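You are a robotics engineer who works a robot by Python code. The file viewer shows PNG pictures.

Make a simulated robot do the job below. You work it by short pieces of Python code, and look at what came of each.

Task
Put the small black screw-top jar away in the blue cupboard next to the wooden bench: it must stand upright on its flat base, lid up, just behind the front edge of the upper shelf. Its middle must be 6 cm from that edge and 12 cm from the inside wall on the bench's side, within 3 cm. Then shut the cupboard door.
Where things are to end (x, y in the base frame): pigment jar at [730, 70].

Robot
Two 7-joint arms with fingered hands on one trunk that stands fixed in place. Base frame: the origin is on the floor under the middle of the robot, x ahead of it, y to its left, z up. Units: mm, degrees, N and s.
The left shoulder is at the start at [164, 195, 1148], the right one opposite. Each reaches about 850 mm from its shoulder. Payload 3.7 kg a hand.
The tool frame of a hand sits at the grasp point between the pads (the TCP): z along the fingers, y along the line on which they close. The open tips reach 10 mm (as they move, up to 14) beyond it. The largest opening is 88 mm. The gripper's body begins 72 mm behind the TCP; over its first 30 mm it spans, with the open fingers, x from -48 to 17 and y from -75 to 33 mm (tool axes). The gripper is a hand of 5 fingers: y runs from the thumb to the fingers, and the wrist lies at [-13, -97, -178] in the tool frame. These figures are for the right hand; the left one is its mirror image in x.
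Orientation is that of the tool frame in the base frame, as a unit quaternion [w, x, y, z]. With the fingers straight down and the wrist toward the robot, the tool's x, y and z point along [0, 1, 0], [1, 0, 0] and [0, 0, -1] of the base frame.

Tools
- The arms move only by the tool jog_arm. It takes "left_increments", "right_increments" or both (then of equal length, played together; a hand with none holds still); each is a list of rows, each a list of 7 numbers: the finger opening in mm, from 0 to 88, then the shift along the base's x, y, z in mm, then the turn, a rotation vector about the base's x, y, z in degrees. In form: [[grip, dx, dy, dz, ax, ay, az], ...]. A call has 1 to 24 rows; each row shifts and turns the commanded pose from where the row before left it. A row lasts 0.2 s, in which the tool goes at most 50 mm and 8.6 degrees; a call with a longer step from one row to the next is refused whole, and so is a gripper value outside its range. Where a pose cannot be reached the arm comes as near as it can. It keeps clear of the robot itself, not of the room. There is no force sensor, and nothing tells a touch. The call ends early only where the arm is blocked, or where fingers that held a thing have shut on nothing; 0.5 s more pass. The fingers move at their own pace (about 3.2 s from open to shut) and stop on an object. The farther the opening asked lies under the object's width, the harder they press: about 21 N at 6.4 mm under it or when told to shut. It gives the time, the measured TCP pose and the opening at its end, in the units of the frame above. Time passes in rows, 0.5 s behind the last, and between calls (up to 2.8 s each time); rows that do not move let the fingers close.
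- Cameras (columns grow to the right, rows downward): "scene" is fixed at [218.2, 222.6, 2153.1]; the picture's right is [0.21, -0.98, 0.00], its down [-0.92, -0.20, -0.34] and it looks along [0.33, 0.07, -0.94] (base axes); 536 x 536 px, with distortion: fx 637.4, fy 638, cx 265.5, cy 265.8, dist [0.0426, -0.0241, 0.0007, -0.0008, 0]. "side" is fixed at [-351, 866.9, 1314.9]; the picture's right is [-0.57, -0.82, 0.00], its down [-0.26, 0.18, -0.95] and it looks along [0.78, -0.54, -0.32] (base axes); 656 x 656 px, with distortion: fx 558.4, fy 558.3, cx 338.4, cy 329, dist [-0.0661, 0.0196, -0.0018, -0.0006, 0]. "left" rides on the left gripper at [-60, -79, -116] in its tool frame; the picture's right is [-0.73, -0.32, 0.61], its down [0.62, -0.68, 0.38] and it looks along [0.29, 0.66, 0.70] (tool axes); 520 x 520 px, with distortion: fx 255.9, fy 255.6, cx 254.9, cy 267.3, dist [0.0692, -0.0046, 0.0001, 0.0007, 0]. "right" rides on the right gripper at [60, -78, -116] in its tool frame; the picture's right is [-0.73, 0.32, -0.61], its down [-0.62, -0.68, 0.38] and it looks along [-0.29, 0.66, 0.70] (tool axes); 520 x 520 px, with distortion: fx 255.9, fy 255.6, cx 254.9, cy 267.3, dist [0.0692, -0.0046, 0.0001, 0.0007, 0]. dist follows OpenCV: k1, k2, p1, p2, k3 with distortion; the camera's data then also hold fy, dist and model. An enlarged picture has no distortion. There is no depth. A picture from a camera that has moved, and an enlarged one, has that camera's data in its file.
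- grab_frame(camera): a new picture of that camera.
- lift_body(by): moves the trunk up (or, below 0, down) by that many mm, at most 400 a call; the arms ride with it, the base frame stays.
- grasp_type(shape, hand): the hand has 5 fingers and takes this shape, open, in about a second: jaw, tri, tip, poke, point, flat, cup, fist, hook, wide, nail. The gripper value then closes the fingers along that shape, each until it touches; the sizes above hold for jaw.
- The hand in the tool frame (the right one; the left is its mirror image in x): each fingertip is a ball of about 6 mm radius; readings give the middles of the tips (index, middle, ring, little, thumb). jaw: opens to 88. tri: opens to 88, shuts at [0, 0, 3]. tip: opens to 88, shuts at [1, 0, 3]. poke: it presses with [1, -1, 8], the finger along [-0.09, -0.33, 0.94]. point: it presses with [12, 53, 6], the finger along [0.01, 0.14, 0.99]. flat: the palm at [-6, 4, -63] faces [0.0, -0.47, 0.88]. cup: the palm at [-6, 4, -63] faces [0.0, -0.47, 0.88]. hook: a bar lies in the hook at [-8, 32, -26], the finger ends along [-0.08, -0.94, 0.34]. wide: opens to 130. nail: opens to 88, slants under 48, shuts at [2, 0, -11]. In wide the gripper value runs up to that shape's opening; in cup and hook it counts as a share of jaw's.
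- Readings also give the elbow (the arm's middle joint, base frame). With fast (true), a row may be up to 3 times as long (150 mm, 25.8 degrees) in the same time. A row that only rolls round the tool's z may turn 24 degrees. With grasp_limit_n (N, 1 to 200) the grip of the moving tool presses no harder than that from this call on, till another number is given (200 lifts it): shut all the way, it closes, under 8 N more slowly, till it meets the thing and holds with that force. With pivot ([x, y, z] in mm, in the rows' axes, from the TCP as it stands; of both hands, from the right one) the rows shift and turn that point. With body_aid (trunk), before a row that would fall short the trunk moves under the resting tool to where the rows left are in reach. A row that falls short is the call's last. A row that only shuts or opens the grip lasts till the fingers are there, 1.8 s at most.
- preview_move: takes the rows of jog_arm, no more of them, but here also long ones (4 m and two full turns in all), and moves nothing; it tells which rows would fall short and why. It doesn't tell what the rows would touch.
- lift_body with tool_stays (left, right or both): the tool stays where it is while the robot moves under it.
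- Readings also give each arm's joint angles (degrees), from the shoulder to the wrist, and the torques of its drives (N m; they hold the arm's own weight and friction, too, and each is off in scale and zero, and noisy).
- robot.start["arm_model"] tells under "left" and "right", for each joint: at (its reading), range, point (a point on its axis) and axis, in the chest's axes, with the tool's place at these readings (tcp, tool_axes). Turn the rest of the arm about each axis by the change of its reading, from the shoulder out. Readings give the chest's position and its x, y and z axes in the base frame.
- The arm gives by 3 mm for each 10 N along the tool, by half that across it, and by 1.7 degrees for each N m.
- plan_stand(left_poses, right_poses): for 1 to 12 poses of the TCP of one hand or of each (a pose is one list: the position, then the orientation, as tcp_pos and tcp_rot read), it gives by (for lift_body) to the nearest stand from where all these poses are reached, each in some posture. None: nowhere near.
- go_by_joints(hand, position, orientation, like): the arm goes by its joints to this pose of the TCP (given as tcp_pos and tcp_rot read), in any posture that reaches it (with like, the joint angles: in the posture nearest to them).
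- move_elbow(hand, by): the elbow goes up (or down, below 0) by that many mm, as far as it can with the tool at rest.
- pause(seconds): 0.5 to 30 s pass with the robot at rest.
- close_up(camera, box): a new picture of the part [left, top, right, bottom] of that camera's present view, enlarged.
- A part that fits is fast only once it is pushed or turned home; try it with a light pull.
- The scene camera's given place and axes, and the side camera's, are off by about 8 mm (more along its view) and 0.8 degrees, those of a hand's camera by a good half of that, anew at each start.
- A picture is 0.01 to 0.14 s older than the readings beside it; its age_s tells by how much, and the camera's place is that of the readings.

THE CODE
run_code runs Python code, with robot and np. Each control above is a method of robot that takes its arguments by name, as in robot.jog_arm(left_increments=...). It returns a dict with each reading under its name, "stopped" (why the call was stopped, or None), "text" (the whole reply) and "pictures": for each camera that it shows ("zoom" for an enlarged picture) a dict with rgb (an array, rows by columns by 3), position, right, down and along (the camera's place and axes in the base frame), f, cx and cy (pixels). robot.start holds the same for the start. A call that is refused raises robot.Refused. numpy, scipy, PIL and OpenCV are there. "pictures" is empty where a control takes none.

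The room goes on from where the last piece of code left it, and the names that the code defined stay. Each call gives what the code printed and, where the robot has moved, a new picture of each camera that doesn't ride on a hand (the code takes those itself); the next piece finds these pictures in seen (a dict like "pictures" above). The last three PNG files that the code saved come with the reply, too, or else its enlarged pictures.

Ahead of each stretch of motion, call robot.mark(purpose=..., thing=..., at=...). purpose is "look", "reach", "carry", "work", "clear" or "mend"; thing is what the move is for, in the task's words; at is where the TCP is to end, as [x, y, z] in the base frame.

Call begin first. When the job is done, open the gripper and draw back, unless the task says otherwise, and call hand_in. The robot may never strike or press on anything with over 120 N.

Request:
begin()

```text
The code runs in /workdir/runs/start0.
time_s: 0.0
left_tcp_pos: [407.0, 312.2, 1239.2]
left_tcp_rot: [0.001, 0.707, 0.708, 0.0]
left_gripper_width: 87.9
left_shape: jaw
left_fingertips: [[-4.7, 48.5, 1.4], [9.0, 50.5, 2.8], [23.5, 51.2, 0.0], [36.1, 48.5, -16.3], [0.5, -50.2, 0.9]]
left_joint angles: [124.8, 79.5, -36.6, 128.4, 105.3, -115.2, 50.3]
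left_joint torques: [5.8, -2.44, 4.15, -3.77, -0.29, 0.47, 0.05]
left_elbow: [236.3, 520.1, 1186.7]
right_tcp_pos: [541.4, -39.6, 1236.8]
right_tcp_rot: [0.0, 0.707, 0.707, -0.001]
right_gripper_width: 87.4
right_shape: jaw
right_fingertips: [[4.6, 49.2, 1.3], [-9.0, 50.3, 3.1], [-23.1, 49.4, 0.4], [-36.1, 48.1, -16.6], [-0.3, -49.9, 0.8]]
right_joint angles: [131.6, 26.8, -60.5, 111.1, -98.5, 115.0, -101.8]
right_joint torques: [12.41, -0.21, 5.37, -1.24, -0.33, -0.28, -0.05]
right_elbow: [451.2, -322.5, 1263.6]
trunk travel left (down, up): [-171.0, 245.0]
chest position: [145.1, 0.3, 1156.0]
chest axes: [[0.9223, 0.0004, -0.3865], [-0.0004, 1.0, 0.0], [0.3865, 0.0002, 0.9223]]
at 0 s; pictures: scene, side
```

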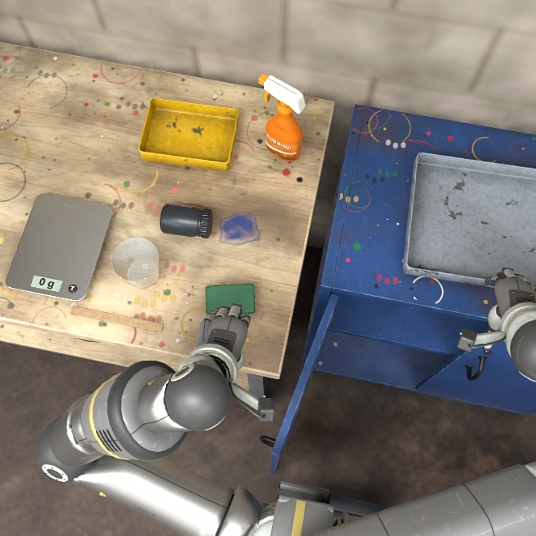

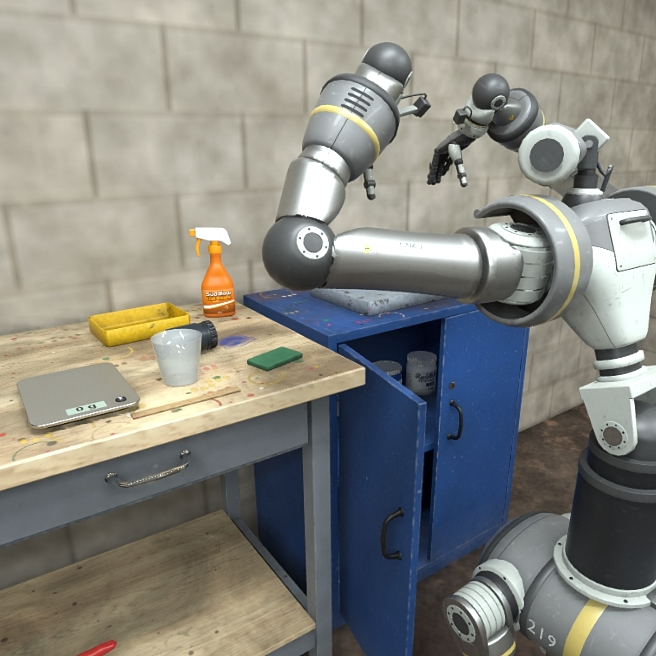

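```python
import json, cv2
from PIL import Image
print(robot.start.keys())
print(json.dumps(robot.start['arm_model'], default=lambda o: np.array(o).tolist()))
for k,v in robot.start['pictures'].items():
    print(k,{a:b for a,b in v.items() if a!='rgb'})
z1=robot.close_up(camera='scene', box=[130,170,280,320])
z2=robot.close_up(camera='side', box=[130,290,260,420])
z3=robot.close_up(camera='side', box=[310,290,510,490])
for z in (z1,z2,z3):
    print(z['text']); print({a:(b if a!='rgb' else b.shape) for a,b in z['pictures']['zoom'].items()})
```

```text
dict_keys(['stopped', 'text', 'time_s', 'left_tcp_pos', 'left_tcp_rot', 'left_gripper_width', 'left_shape', 'left_fingertips', 'left_joint angles', 'left_joint torques', 'left_elbow', 'right_tcp_pos', 'right_tcp_rot', 'right_gripper_width', 'right_shape', 'right_fingertips', 'right_joint angles', 'right_joint torques', 'right_elbow', 'trunk travel left (down, up)', 'chest position', 'chest axes', 'pictures', 'arm_model'])
{"left": {"at": [124.84, 79.54, -36.55, 128.45, 105.33, -115.17, 50.3], "range": [[-66.0, 170.0], [-23.0, 147.0], [-147.0, 147.0], [2.0, 144.0], [-164.0, 164.0], [-115.0, 115.0], [-172.0, 172.0]], "point": [[20.0, 125.0, 0.0], [20.0, 195.0, 0.0], [34.9, 293.2, 10.4], [70.2, 519.0, 64.3], [66.7, 471.7, 155.5], [50.9, 326.3, 304.6], [98.4, 326.3, 276.9]], "axis": [[0.0, -1.0, 0.0], [-0.5714, 0.0, 0.8207], [-0.1489, -0.9834, -0.1037], [0.9886, -0.1458, -0.0375], [0.0756, 0.6961, -0.7139], [-0.3869, -0.6394, -0.6644], [-0.8639, -0.0005, 0.5036]], "slides": [false, false, false, false, false, false, false], "tcp": [209.0, 313.8, 178.1], "tool_axes": [[-0.0009, 1.0, -0.0004], [0.9221, 0.001, 0.3868], [0.3868, 0.0, -0.9221]]}, "right": {"at": [131.59, 26.76, -60.48, 111.12, -98.5, 115.03, -101.77], "range": [[-66.0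, 170.0], [-23.0, 147.0], [-147.0, 147.0], [2.0, 144.0], [-164.0, 164.0], [-115.0, 115.0], [-172.0, 172.0]], "point": [[20.0, -125.0, 0.0], [20.0, -195.0, 0.0], [86.7, -240.0, 59.2], [241.2, -321.5, 216.1], [232.7, -238.5, 276.2], [175.8, -53.2, 354.0], [223.3, -53.2, 326.3]], "axis": [[0.0, -1.0, 0.0], [0.6638, 0.0, -0.7479], [0.6678, -0.4502, 0.5928], [-0.7436, -0.44, 0.5035], [-0.2725, 0.887, 0.3728], [-0.494, 0.2035, -0.8453], [0.8634, 0.0003, -0.5045]], "slides": [false, false, false, false, false, false, false], "tcp": [333.8, -40.6, 227.4], "tool_axes": [[-0.0005, 1.0, -0.0002], [0.9225, 0.0005, 0.3859], [0.3859, 0.0, -0.9225]]}}
scene {'position': array([ 218.2,  222.6, 2153.1]), 'right': array([ 0.2074, -0.9783,  0.    ]), 'down': array([-0.9198, -0.195 , -0.3404]), 'along': array([ 0.333 ,  0.0706, -0.9403]), 'f': 637.4, 'cx': 265.5, 'cy': 265.8, 'fy': 638.0, 'dist': array([ 0.0426, -0.0241,  0.0007, -0.0008,  0.    ]), 'model': 'radial', 'age_s': 0.091}
right {'position': array([ 463.7,   19.3, 1352.5]), 'right': array([ 0.3243, -0.7258,  0.6067]), 'down': array([-0.6804, -0.6245, -0.3834]), 'along': array([ 0.6572, -0.2884, -0.6964]), 'f': 255.9, 'cx': 254.9, 'cy': 267.3, 'fy': 255.6, 'dist': array([ 0.0692, -0.0046,  0.0001,  0.0007,  0.    ]), 'model': 'radial', 'age_s': 0.028}
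left {'position': array([ 329.2,  255.1, 1355. ]), 'right': array([-0.323 , -0.7264, -0.6066]), 'down': array([-0.6811,  0.6234, -0.3841]), 'along': array([ 0.6571,  0.289 , -0.6961]), 'f': 255.9, 'cx': 254.9, 'cy': 267.3, 'fy': 255.6, 'dist': array([ 0.0692, -0.0046,  0.0001,  0.0007,  0.    ]), 'model': 'radial', 'age_s': 0.017}
side {'position': array([-351. ,  866.9, 1314.9]), 'right': array([-0.5663, -0.8242,  0.    ]), 'down': array([-0.261 ,  0.1793, -0.9486]), 'along': array([ 0.7818, -0.5371, -0.3166]), 'f': 558.4, 'cx': 338.4, 'cy': 329.0, 'fy': 558.3, 'dist': array([-0.0661,  0.0196, -0.0018, -0.0006,  0.    ]), 'model': 'radial', 'age_s': 0.104}
3.58 times; it has an f, cx and cy of its own
{'position': array([ 218.2,  222.6, 2153.1]), 'right': array([ 0.2074, -0.9783,  0.    ]), 'down': array([-0.9198, -0.195 , -0.3404]), 'along': array([ 0.333 ,  0.0706, -0.9403]), 'f': 2280.3, 'cx': 483.7, 'cy': 342.2, 'age_s': 0.091, 'rgb': (536, 536, 3)}
4.96 times; it has an f, cx and cy of its own
{'position': array([-351. ,  866.9, 1314.9]), 'right': array([-0.5663, -0.8242,  0.    ]), 'down': array([-0.261 ,  0.1793, -0.9486]), 'along': array([ 0.7818, -0.5371, -0.3166]), 'f': 2771.7, 'cx': 1045.3, 'cy': 196.5, 'age_s': 0.104, 'rgb': (656, 656, 3)}
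3.24 times; it has an f, cx and cy of its own
{'position': array([-351. ,  866.9, 1314.9]), 'right': array([-0.5663, -0.8242,  0.    ]), 'down': array([-0.261 ,  0.1793, -0.9486]), 'along': array([ 0.7818, -0.5371, -0.3166]), 'f': 1808.8, 'cx': 92.5, 'cy': 126.8, 'age_s': 0.104, 'rgb': (656, 656, 3)}
at 0 s; pictures: 002_zoom.png, 003_zoom.png, 004_zoom.png
```

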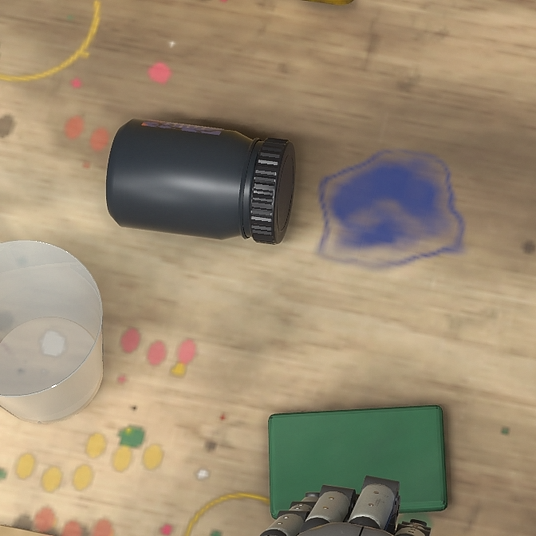

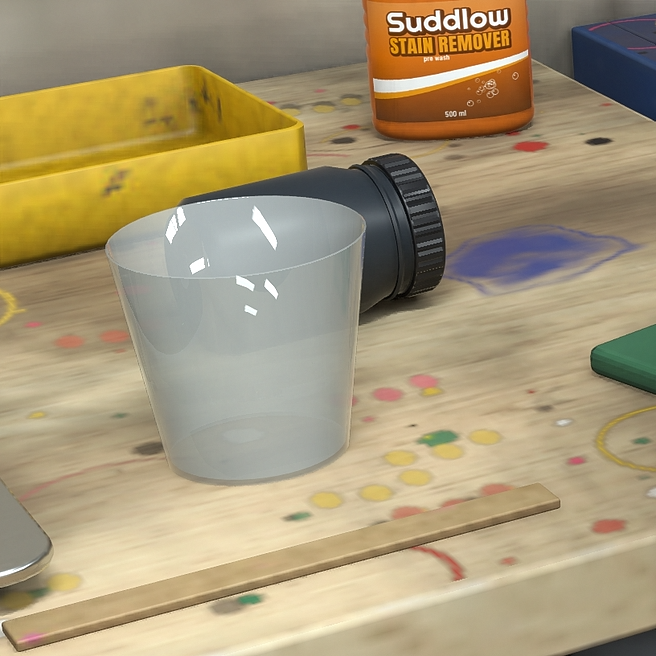

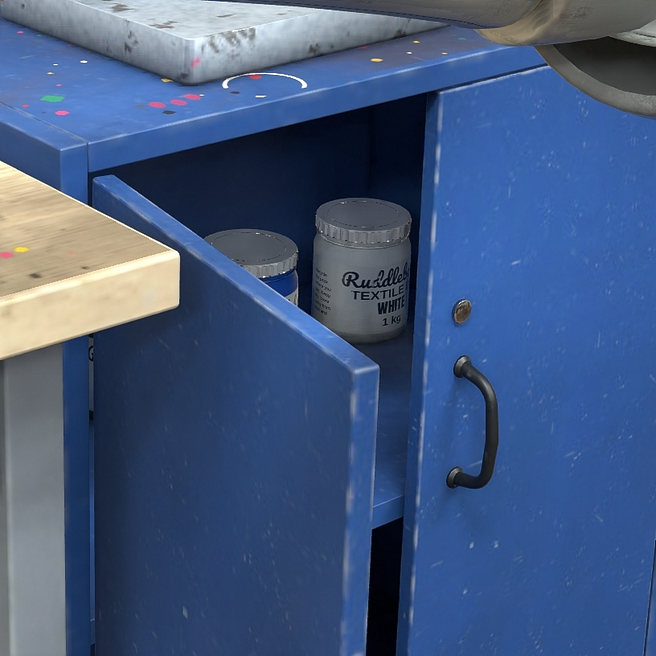

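```python
S0=robot.start['pictures']
def save(p,name,sc=1):
    im=Image.fromarray(np.asarray(p['rgb']).astype(np.uint8))
    if sc!=1: im=im.resize((int(im.width*sc),int(im.height*sc)),Image.LANCZOS)
    im.save(name)
save(S0['left'],'l0.png',2); save(S0['right'],'r0.png',2)
z4=robot.close_up(camera='scene', box=[250,250,500,500])
save(z4['pictures']['zoom'],'z4.png',2)
```

```text
at 0 s; pictures: l0.png, r0.png, z4.png
```

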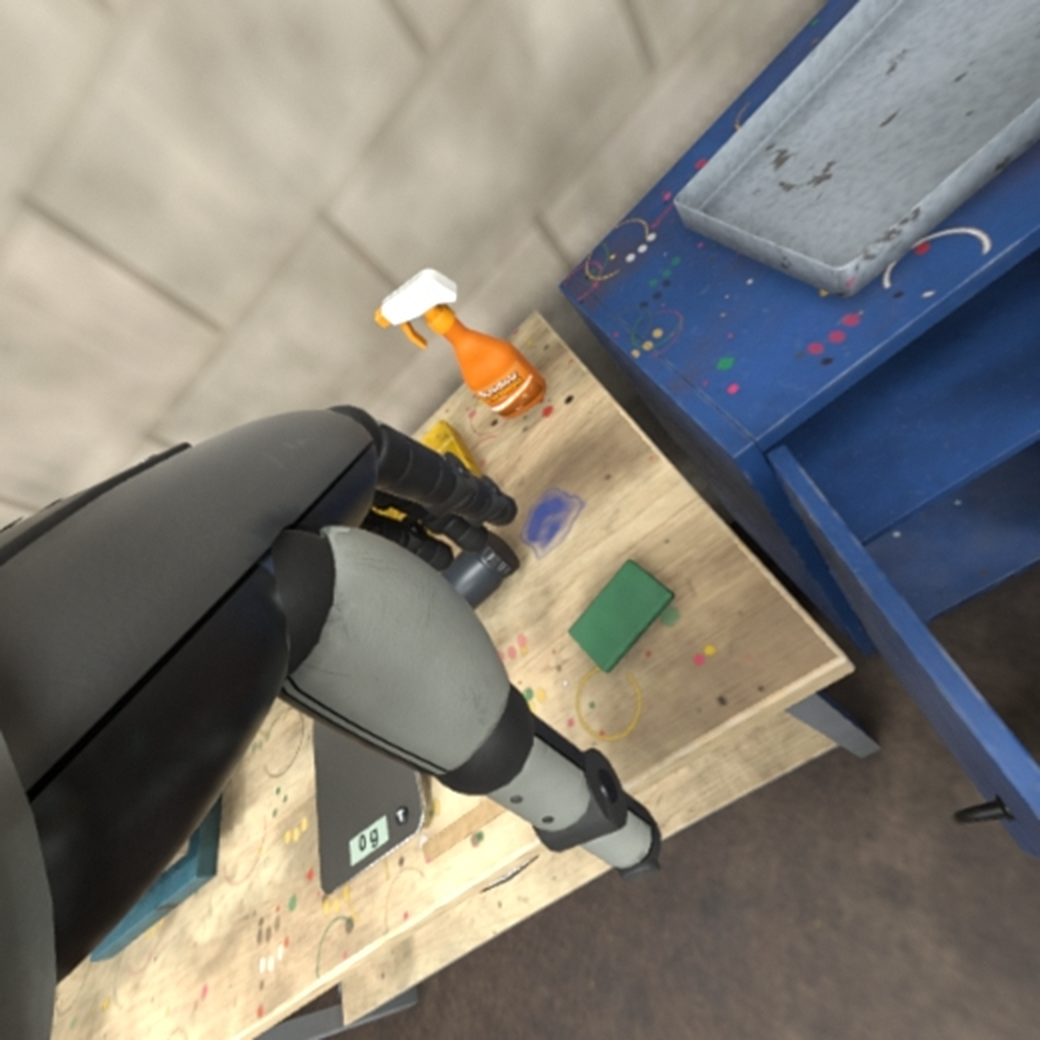

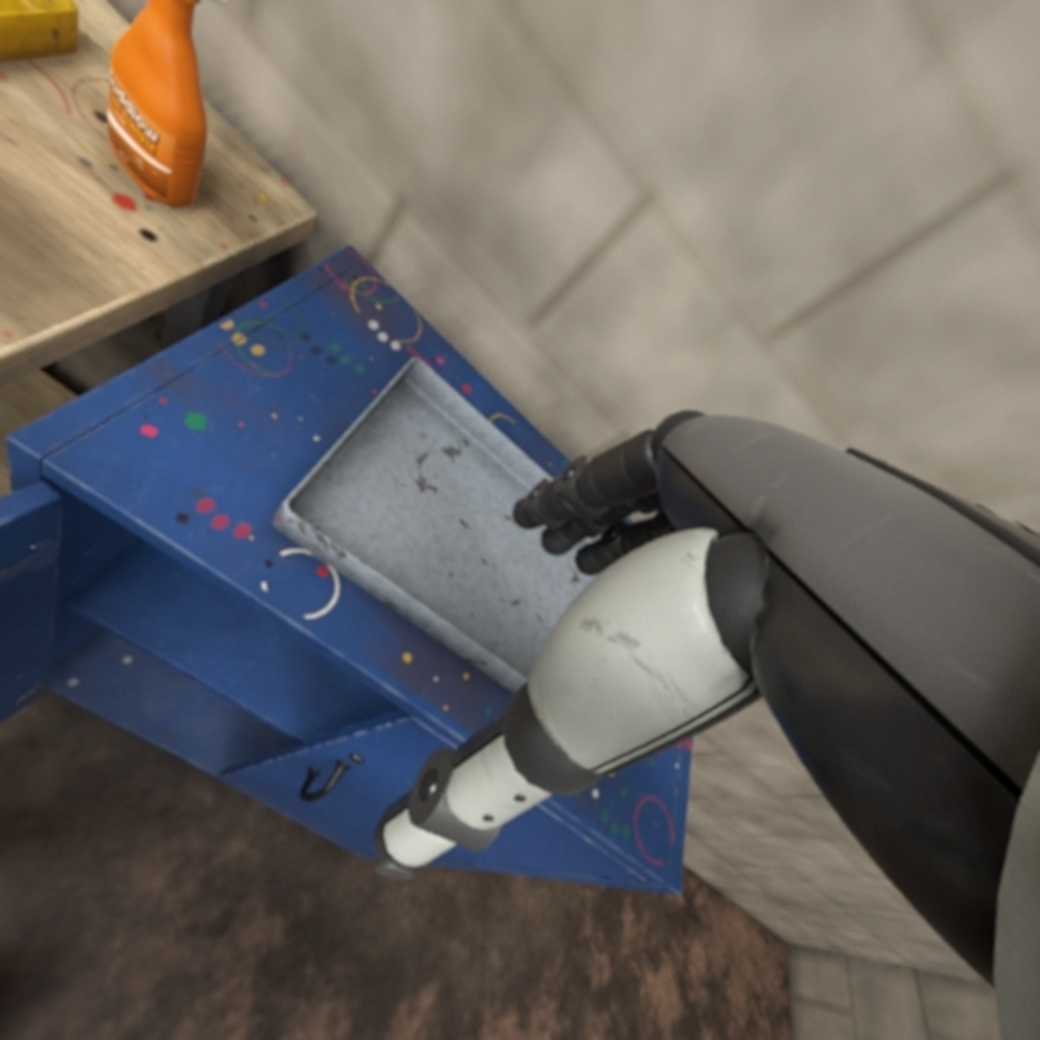

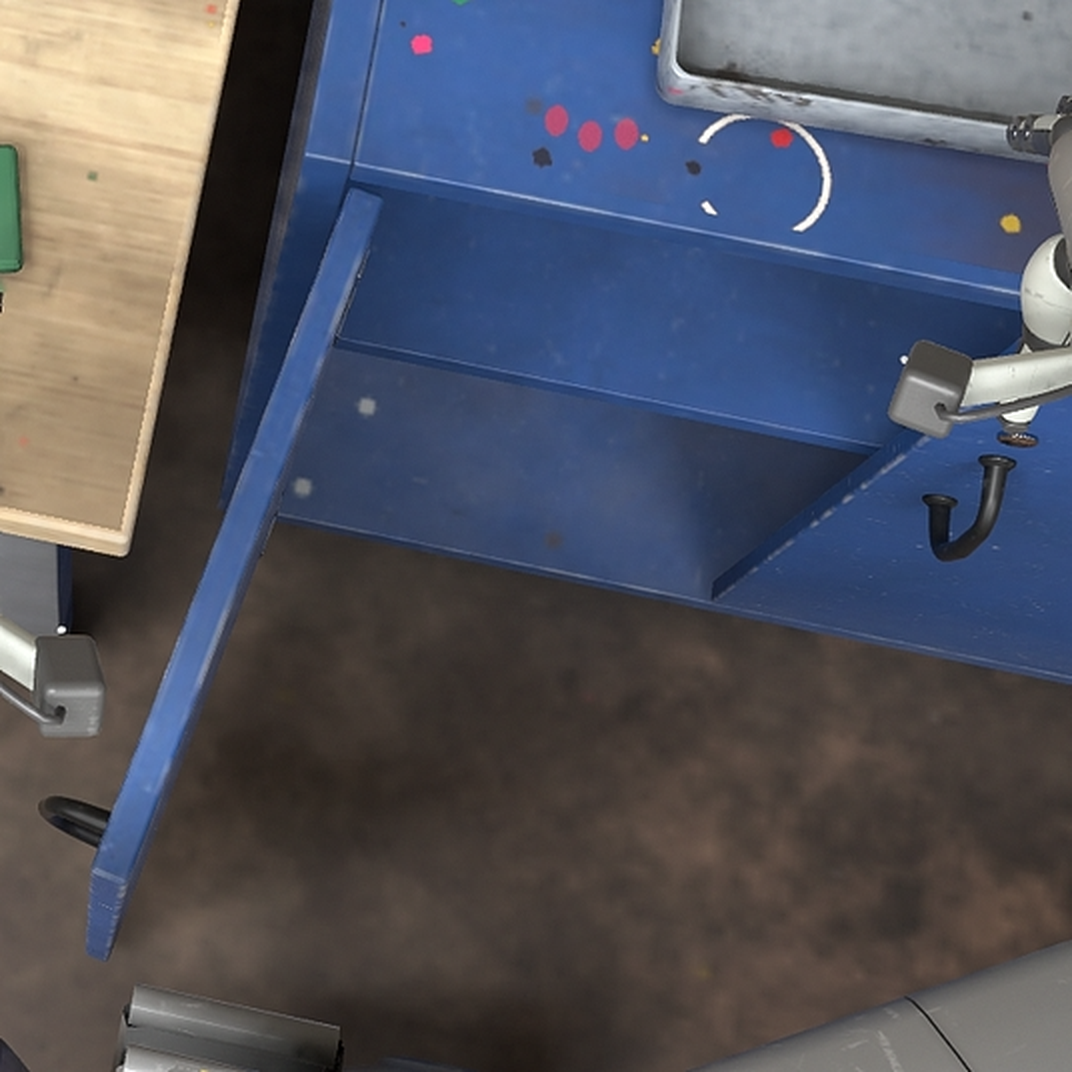

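```python
Z={}
Z['z1']=z1['pictures']['zoom'];Z['z2']=z2['pictures']['zoom'];Z['z3']=z3['pictures']['zoom'];Z['z4']=z4['pictures']['zoom']
def cu(name,cam,box,sc=2):
    z=robot.close_up(camera=cam, box=box)['pictures']['zoom']; Z[name]=z; save(z,name+'.png',sc); return z
cu('la','left',[330,90,520,280]); cu('ra','right',[0,170,220,390]); cu('sa','scene',[250,80,450,280])
```

```text
at 0 s; pictures: la.png, ra.png, sa.png
```

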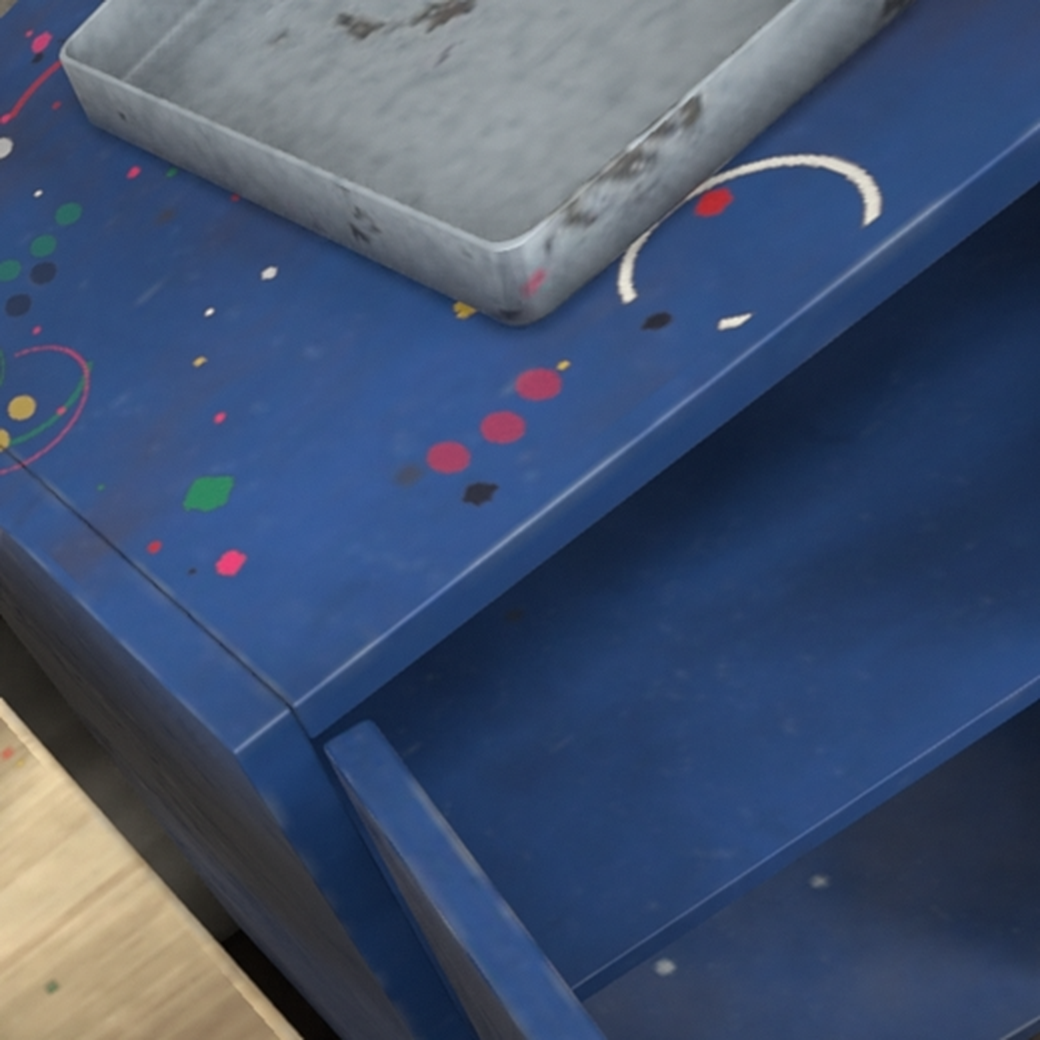

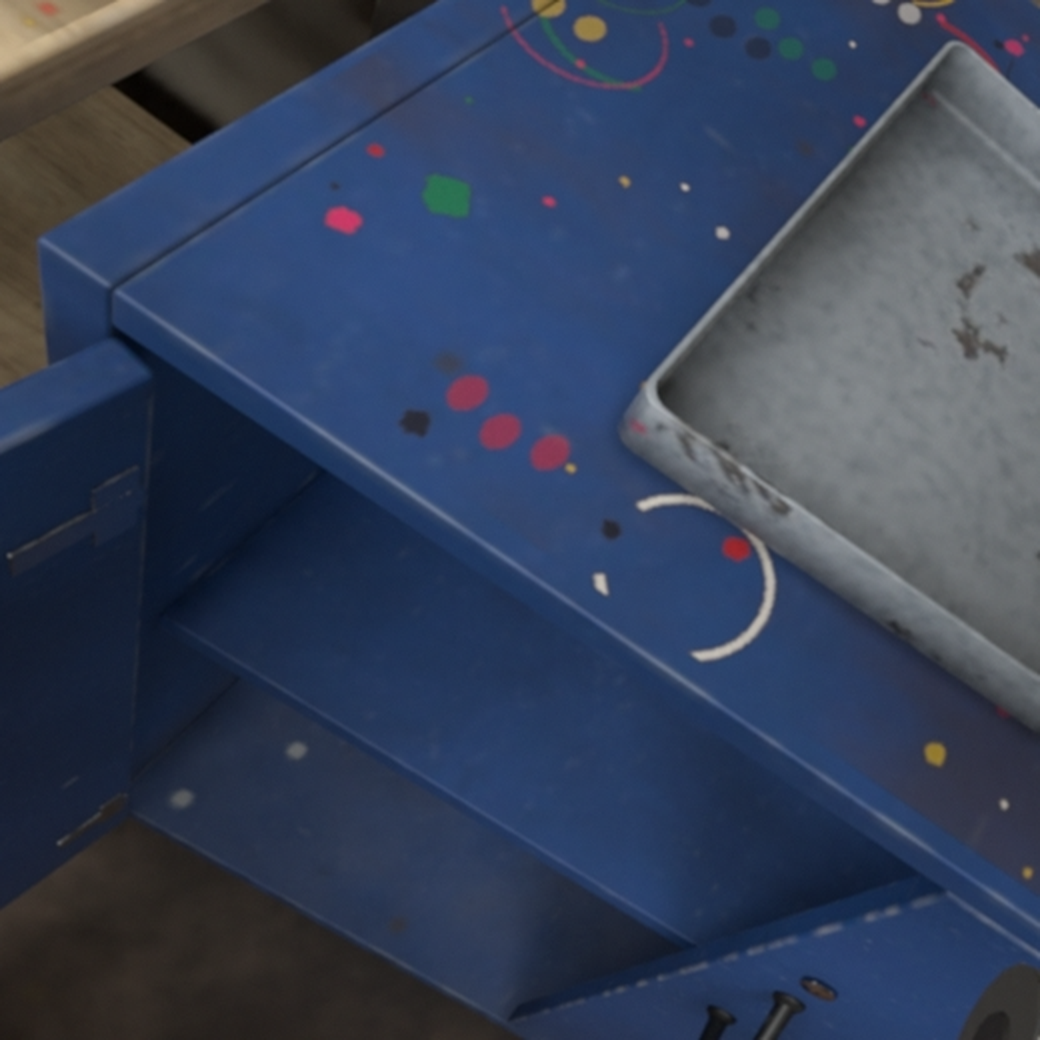

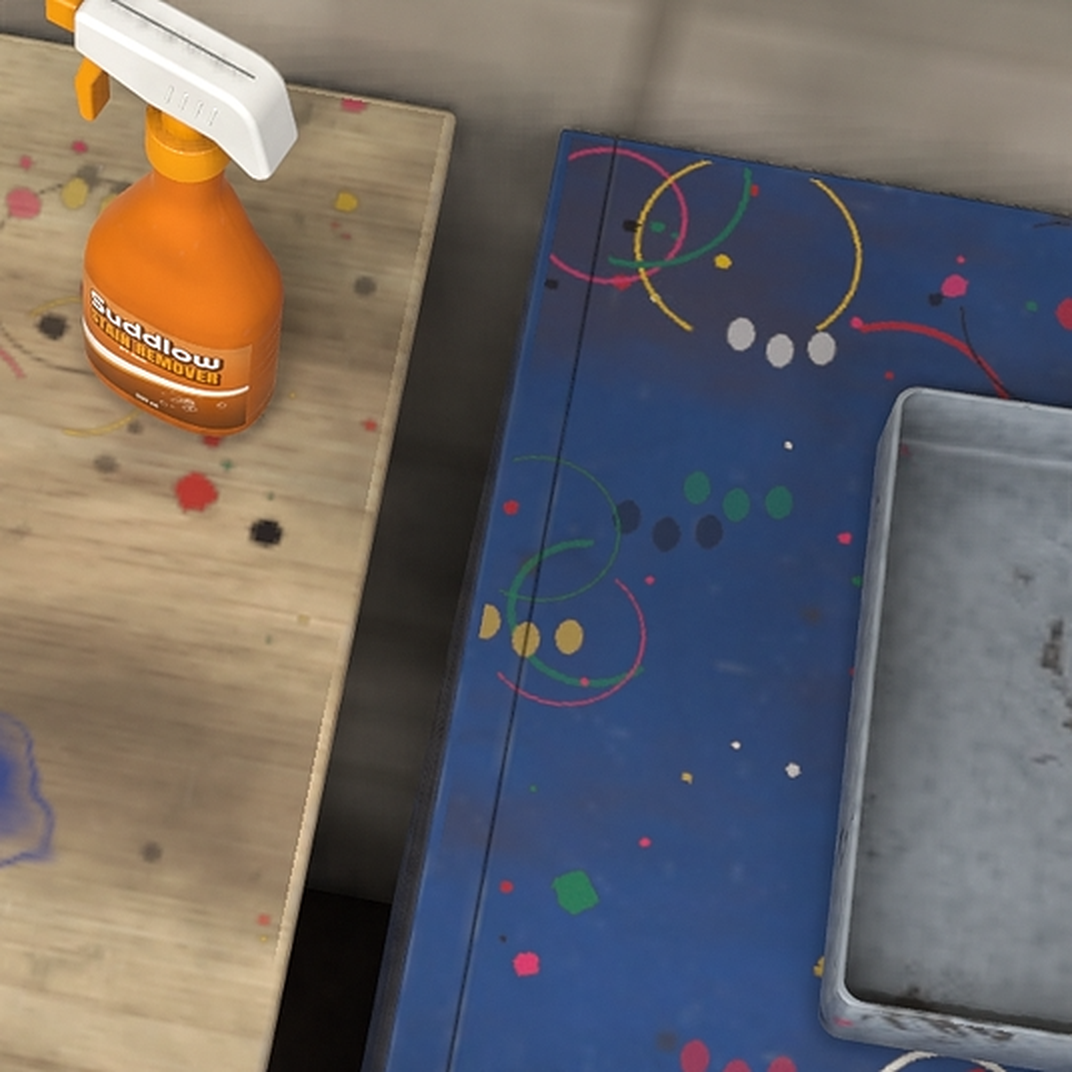

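```python
cu('lb','left',[240,130,440,350]); cu('rb','right',[30,50,230,250]); cu('da','side',[190,260,390,420],1.6)
```

```text
at 0 s; pictures: lb.png, rb.png, da.png
```

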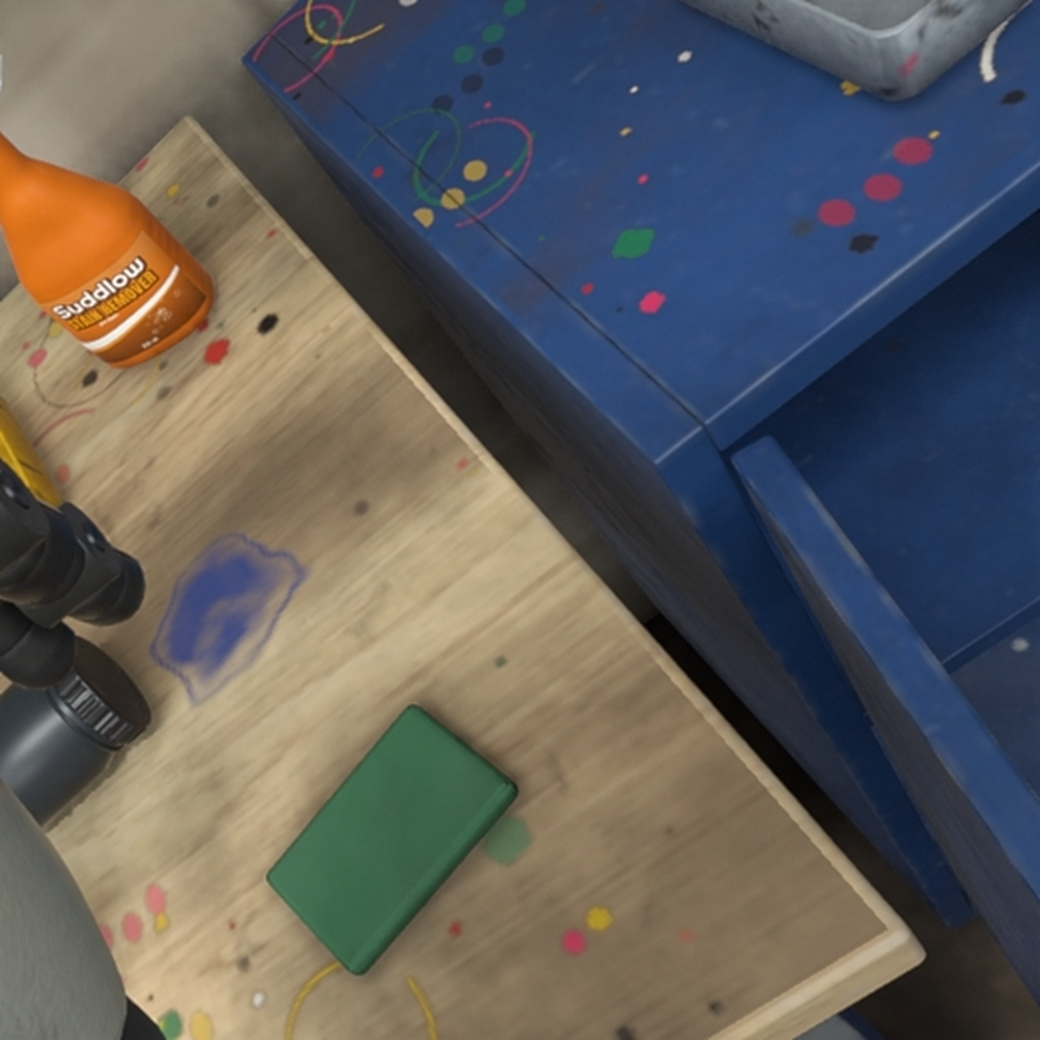

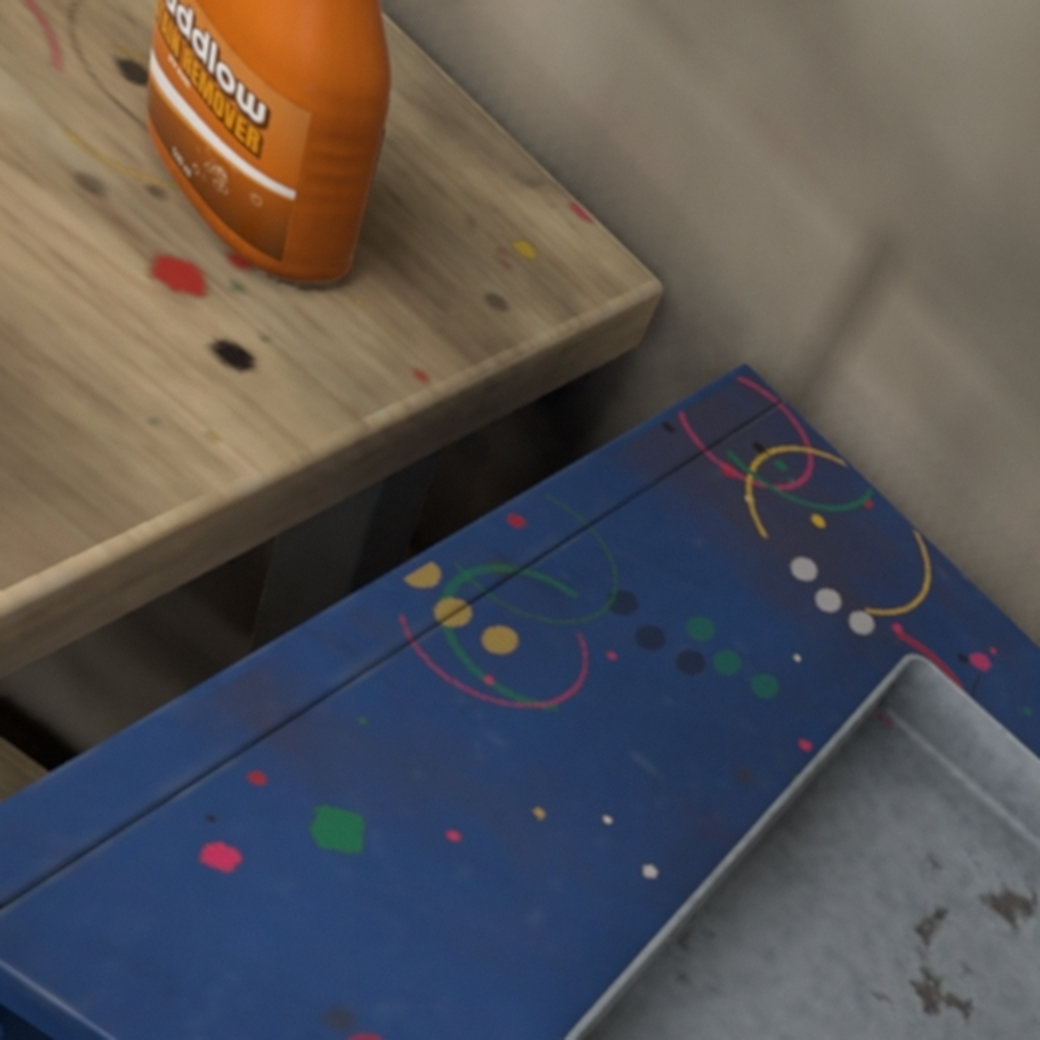

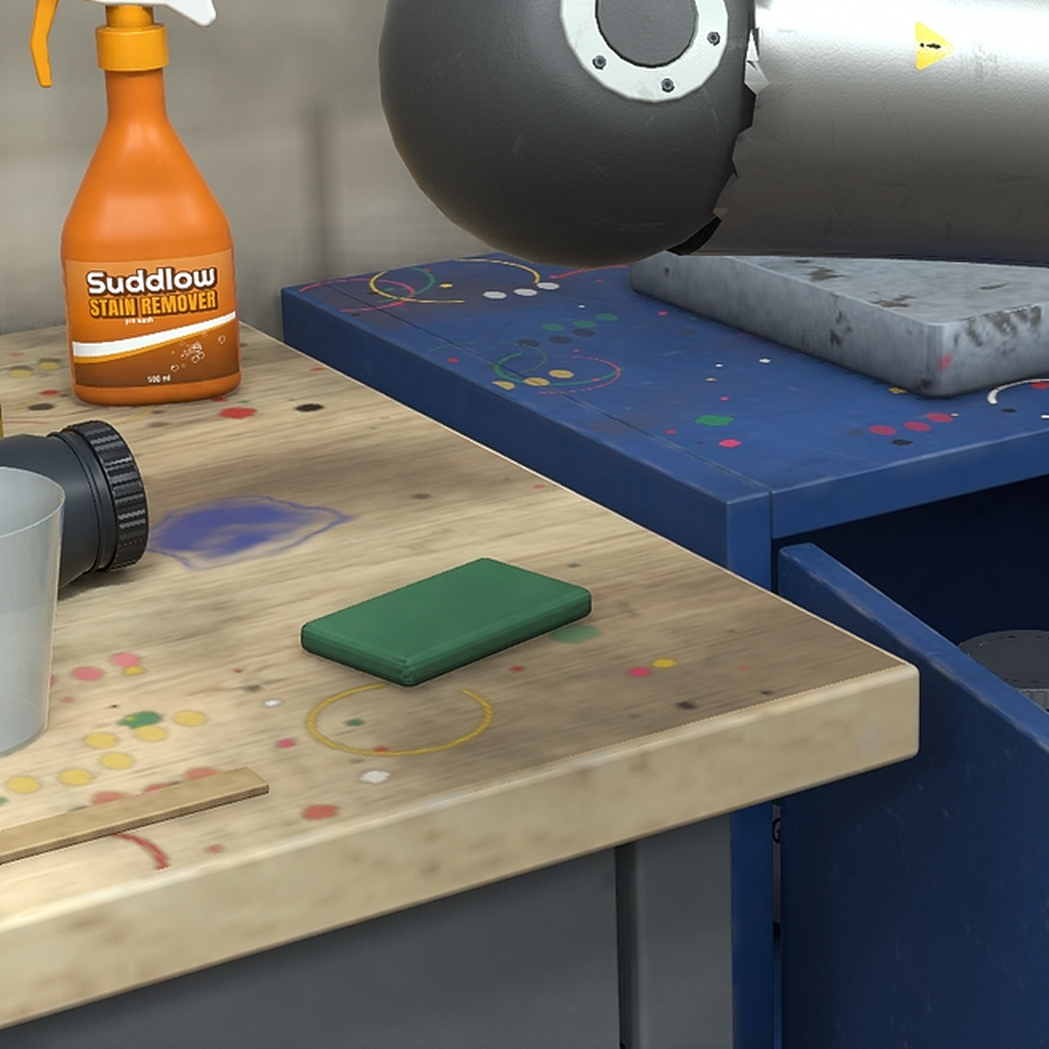

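```python
from scipy.spatial.transform import Rotation as R
from scipy.optimize import least_squares
np.set_printoptions(precision=2,suppress=True,linewidth=150)
SC={'z1':1,'z2':1,'z3':1,'z4':2,'la':2,'ra':2,'sa':2,'lb':2,'rb':2,'da':1049/656}
CAM={'z1':'scene','z2':'side','z3':'side','z4':'scene','la':'left','ra':'right','sa':'scene','lb':'left','rb':'right','da':'side'}
obs={
'c_pink':{'z4':(421,44),'la':(231,563),'ra':(343,220),'sa':(526,964),'lb':(652,302),'rb':(220,857),'da':(730,443),'z3':(62,113)},
'c_green':{'la':(209,493),'ra':(447,196),'sa':(575,892),'lb':(633,243),'rb':(338,830),'da':(714,420)},
'c_r1':{'z4':(556,120),'la':(448,458),'ra':(467,393),'lb':(837,213),'da':(882,430),'z3':(156,105)},
'c_r3':{'z4':(626,133),'la':(539,384),'ra':(550,452),'lb':(913,151),'da':(939,418),'z3':(192,97)},
'c_red':{'z4':(781,138),'la':(713,203),'ra':(736,548),'z3':(255,77)},
'c_yel':{'z4':(1011,224),'ra':(935,754),'z3':(377,60)},
'c_w':{'la':(269,273),'ra':(722,233),'sa':(793,770),'lb':(685,57),'rb':(650,871),'da':(765,361)},
'c_y3':{'la':(22,407),'ra':(590,28),'sa':(569,636),'lb':(475,170),'rb':(499,640),'da':(561,374)},
'c_w1':{'sa':(741,333),'rb':(804,569),'da':(494,295)},
'c_y':{'sa':(723,262),'rb':(818,521),'da':(446,286)},
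'c_seam':{'z4':(353,163),'la':(291,706),'ra':(113,289),'lb':(704,424),'da':(771,492),'z3':(87,144)},
'c_out':{'z4':(306,155),'la':(236,752),'ra':(41,240),'lb':(657,462),'da':(727,501)},
'c_back':{'sa':(563,129),'lb':(244,60),'rb':(745,365),'da':(282,289)},
'b_red':{'sa':(196,491),'lb':(217,351),'rb':(179,275),'da':(237,413),'z2':(529,146)},
'b_blk':{'sa':(266,532),'lb':(268,323),'rb':(233,355),'da':(310,408),'z2':(598,141)},
'b_gr':{'sa':(151,852),'lb':(361,508),'da':(421,496)},
'b_pk':{'lb':(574,942),'da':(639,672)},
'b_w':{'lb':(258,999),'da':(272,703),'z1':(203,474),'z2':(563,422)},
'b_p2':{'lb':(132,927),'da':(88,674),'z1':(156,353),'z2':(388,395)},
'b_g':{'lb':(501,661),'da':(573,565),'z4':(92,176),'la':(52,987),'z1':(505,431)},
'b_yl':{'sa':(346,202),'lb':(173,190),'rb':(524,249)},
'f_w1':{'z4':(367,406),'la':(819,881),'ra':(296,750)},
'f_w2':{'z4':(302,487),'la':(665,967),'ra':(181,798),'lb':(1020,645)},
}
CORR={c:np.zeros(6) for c in ['scene','side','left','right']}
def campose(p,cam,corr=None):
    c=(CORR if corr is None else corr)[cam]
    M=np.array([p['right'],p['down'],p['along']]).T
    U,_,Vt=np.linalg.svd(M); M=U@Vt
    return np.array(p['position'])+M@c[:3], M@R.from_rotvec(np.radians(c[3:])).as_matrix()
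def proj(name,X,corr=None):
    p=Z[name]; o,M=campose(p,CAM[name],corr); q=(np.asarray(X,float)-o)@M
    x=q[...,0]/q[...,2]; y=q[...,1]/q[...,2]
    if 'dist' in p:
        k1,k2,p1,p2,k3=p['dist']; r2=x*x+y*y; d=1+k1*r2+k2*r2*r2
        x,y=x*d+2*p1*x*y+p2*(r2+2*x*x), y*d+p1*(r2+2*y*y)+2*p2*x*y
    uv=np.stack([p['f']*x+p['cx'],p.get('fy',p['f'])*y+p['cy']],-1)
    return (uv+.5)*SC[name]-.5
def ray(name,uv,corr=None):
    p=Z[name]; o,M=campose(p,CAM[name],corr); uv=(np.array(uv,float)+.5)/SC[name]-.5
    if 'dist' in p:
        K=np.array([[p['f'],0,p['cx']],[0,p['fy'],p['cy']],[0,0,1]])
        x,y=cv2.undistortPoints(uv.reshape(1,1,2),K,np.array(p['dist'])).ravel()
    else: x,y=(uv[0]-p['cx'])/p['f'],(uv[1]-p['cy'])/p['f']
    d=M@np.array([x,y,1]); return o,d/np.linalg.norm(d)
def tri(ob):
    A=np.zeros((3,3));b=np.zeros(3)
    for n,uv in ob.items():
        o,d=ray(n,uv);P=np.eye(3)-np.outer(d,d);A+=P;b+=P@o
    return np.linalg.solve(A,b)
def onz(name,uv,z):
    o,d=ray(name,uv); return o+d*(z-o[2])/d[2]
def onplane(name,uv,p0,n):
    o,d=ray(name,uv); return o+d*((np.array(p0)-o)@n)/(d@n)
def BA():
    cams=list(CORR); keys=list(obs)
    x0=np.concatenate([np.concatenate([CORR[c] for c in cams])]+[tri(obs[k]) for k in keys])
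    def res(x):
        corr={c:x[6*i:6*i+6] for i,c in enumerate(cams)}; P=x[24:].reshape(-1,3); r=[]
        for c in cams:
            s=1 if c in('scene','side') else .55
            r+=list(corr[c][:3]/(np.array([4.5,4.5,7])*s))+list(corr[c][3:]/(.5*s))
        for k,X in zip(keys,P):
            for n,uv in obs[k].items(): r+=list((proj(n,X,corr)-uv)/1.3)
        for pre in('c_','b_'):
            zs=np.array([X[2] for k,X in zip(keys,P) if k.startswith(pre)]); r+=list((zs-zs.mean())/.5)
        return np.array(r)
    s=least_squares(res,x0)
    for i,c in enumerate(cams): CORR[c]=s.x[6*i:6*i+6]; print(c,CORR[c])
    PT={k:X for k,X in zip(keys,s.x[24:].reshape(-1,3))}
    for k,X in PT.items(): print(k,X,max(np.linalg.norm(proj(n,X)-uv) for n,uv in obs[k].items()).round(1))
    return PT
PT=BA()
```

```text
scene [-171.86   12.93   78.83    0.03    8.25   -1.78]
side [ 20.5  -14.01  36.79  -0.31   0.05   1.23]
left [ 12.38 -29.07 -11.24  -2.19  -0.97   1.42]
right [ 9.93 10.23  3.32 -0.15  0.11 -0.71]
c_pink [703.97 143.71 905.25] 3.7
c_green [737.29 129.94 904.94] 3.3
c_r1 [679.5   74.83 904.22] 8.2
c_r3 [679.99  41.21 903.66] 10.7
c_red [694.1  -31.21 902.8 ] 14.4
c_yel [ 678.14 -145.19  903.54] 14.8
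c_w [807.03  54.25 903.33] 12.1
c_y3 [843.93 149.15 905.26] 4.8
c_w1 [997.68  98.64 905.21] 7.8
c_y [1029.14  110.44  905.45] 8.2
c_seam [638.5  165.52 905.13] 5.2
c_out [638.05 187.95 905.32] 4.5
c_back [1073.72  185.86  905.26] 12.4
b_red [869.38 303.73 911.62] 11.1
b_blk [857.99 273.12 911.32] 7.9
b_gr [712.58 293.28 912.87] 7.0
b_pk [493.83 323.51 912.46] 1.6
b_w [543.32 443.76 914.74] 14.1
b_p2 [605.59 485.55 915.42] 18.5
b_g [603.8  284.92 912.38] 4.0
b_yl [1010.82  267.58  912.98] 10.5
f_w1 [613.62  42.83 572.31] 55.5
f_w2 [598.92  92.78 557.3 ] 48.4
at 0 s; pictures: none, as the robot has not moved
```

```python
fw1=obs.pop('f_w1');fw2=obs.pop('f_w2')
for c in CORR: CORR[c]=np.zeros(6)
PT=BA()
for o in (fw1,fw2):
    o2={k:o[k] for k in('z4','ra')}; X=tri(o2); print(X,[proj(n,X)-o2[n] for n in o2],proj('la',X))
```

```text
scene [-3.04  1.81  7.33  0.19 -0.11  0.4 ]
side [ 1.54 -2.87 -2.5   0.06  0.26  0.46]
left [-3.15  1.08  4.23 -0.13 -0.18 -0.07]
right [ 2.52  3.04  1.8   0.02  0.02 -0.15]
c_pink [708.92 157.27 904.64] 0.9
c_green [742.51 143.39 904.57] 0.5
c_r1 [683.65  88.22 904.41] 0.7
c_r3 [683.77  54.46 904.38] 0.5
c_red [696.54 -18.07 904.3 ] 0.5
c_yel [ 675.3  -129.12  904.31] 0.3
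c_w [811.22  67.13 904.43] 0.9
c_y3 [851.25 162.65 904.62] 0.7
c_w1 [1003.37  114.11  904.42] 0.5
c_y [1035.74  126.21  904.5 ] 0.8
c_seam [643.07 179.62 904.  ] 1.4
c_out [642.76 202.2  904.06] 1.5
c_back [1086.67  201.24  903.88] 1.6
b_red [885.31 321.73 905.02] 0.6
b_blk [872.58 290.03 905.09] 0.9
b_gr [725.62 308.46 904.99] 0.3
b_pk [499.24 338.59 905.05] 0.4
b_w [551.93 462.43 905.15] 0.2
b_p2 [617.21 506.18 905.11] 0.9
b_g [611.51 299.55 905.07] 0.8
b_yl [1032.59  285.66  905.11] 1.0
[736.97 105.46  71.8 ] [array([-0.09, -1.19]), array([-0.57,  1.05])] [ 603.21 1123.93]
[665.93 143.56  67.44] [array([-0.25, -1.32]), array([-0.55,  1.28])] [ 629.96 1227.6 ]
at 0 s; pictures: none, as the robot has not moved
```

```python
def cu(name,cam,box,sc=2):
    z=robot.close_up(camera=cam, box=box)['pictures']['zoom']; Z[name]=z; save(z,name+'.png',sc); SC[name]=int(z['rgb'].shape[1]*sc)/z['rgb'].shape[1]; CAM[name]=cam; return z
for c in S0: Z[c+'0']=S0[c]; SC[c+'0']=2 if c in('left','right') else 1; CAM[c+'0']=c
def line_y(obl):
    # line parallel to y: returns x,z
    A=[];b=[]
    for n,uv in obl:
        o,d=ray(n,uv); nn=np.array([d[2],-d[0]]); nn/=np.linalg.norm(nn); A.append(nn); b.append(nn@o[[0,2]])
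    A=np.array(A);b=np.array(b); s=np.linalg.lstsq(A,b,rcond=None)[0]
    print(s,'res',A@s-b,[onplane(n,uv,[s[0],0,0],np.array([1,0,0.]))[1].round(1) for n,uv in obl]); return s
line_y([('z4',(340,338)),('z4',(878,447)),('la',(574,989)),('la',(1038,679)),('ra',(175,625)),('ra',(690,942)),('z3',(373,509)),('z3',(403,499))])
cu('db','side',[360,330,470,480],1.6); cu('rc','right',[0,230,100,370]); cu('sb','scene',[145,180,225,260])
```

```text
[671.9  485.17] res [ 0.12 -1.47  1.5   1.01  0.06 -0.8   0.64 -1.15] [np.float64(152.8), np.float64(-182.9), np.float64(117.1), np.float64(-130.2), np.float64(169.5), np.float64(-180.0), np.float64(-146.1), np.float64(-182.9)]
at 0 s; pictures: db.png, rc.png, sb.png
```

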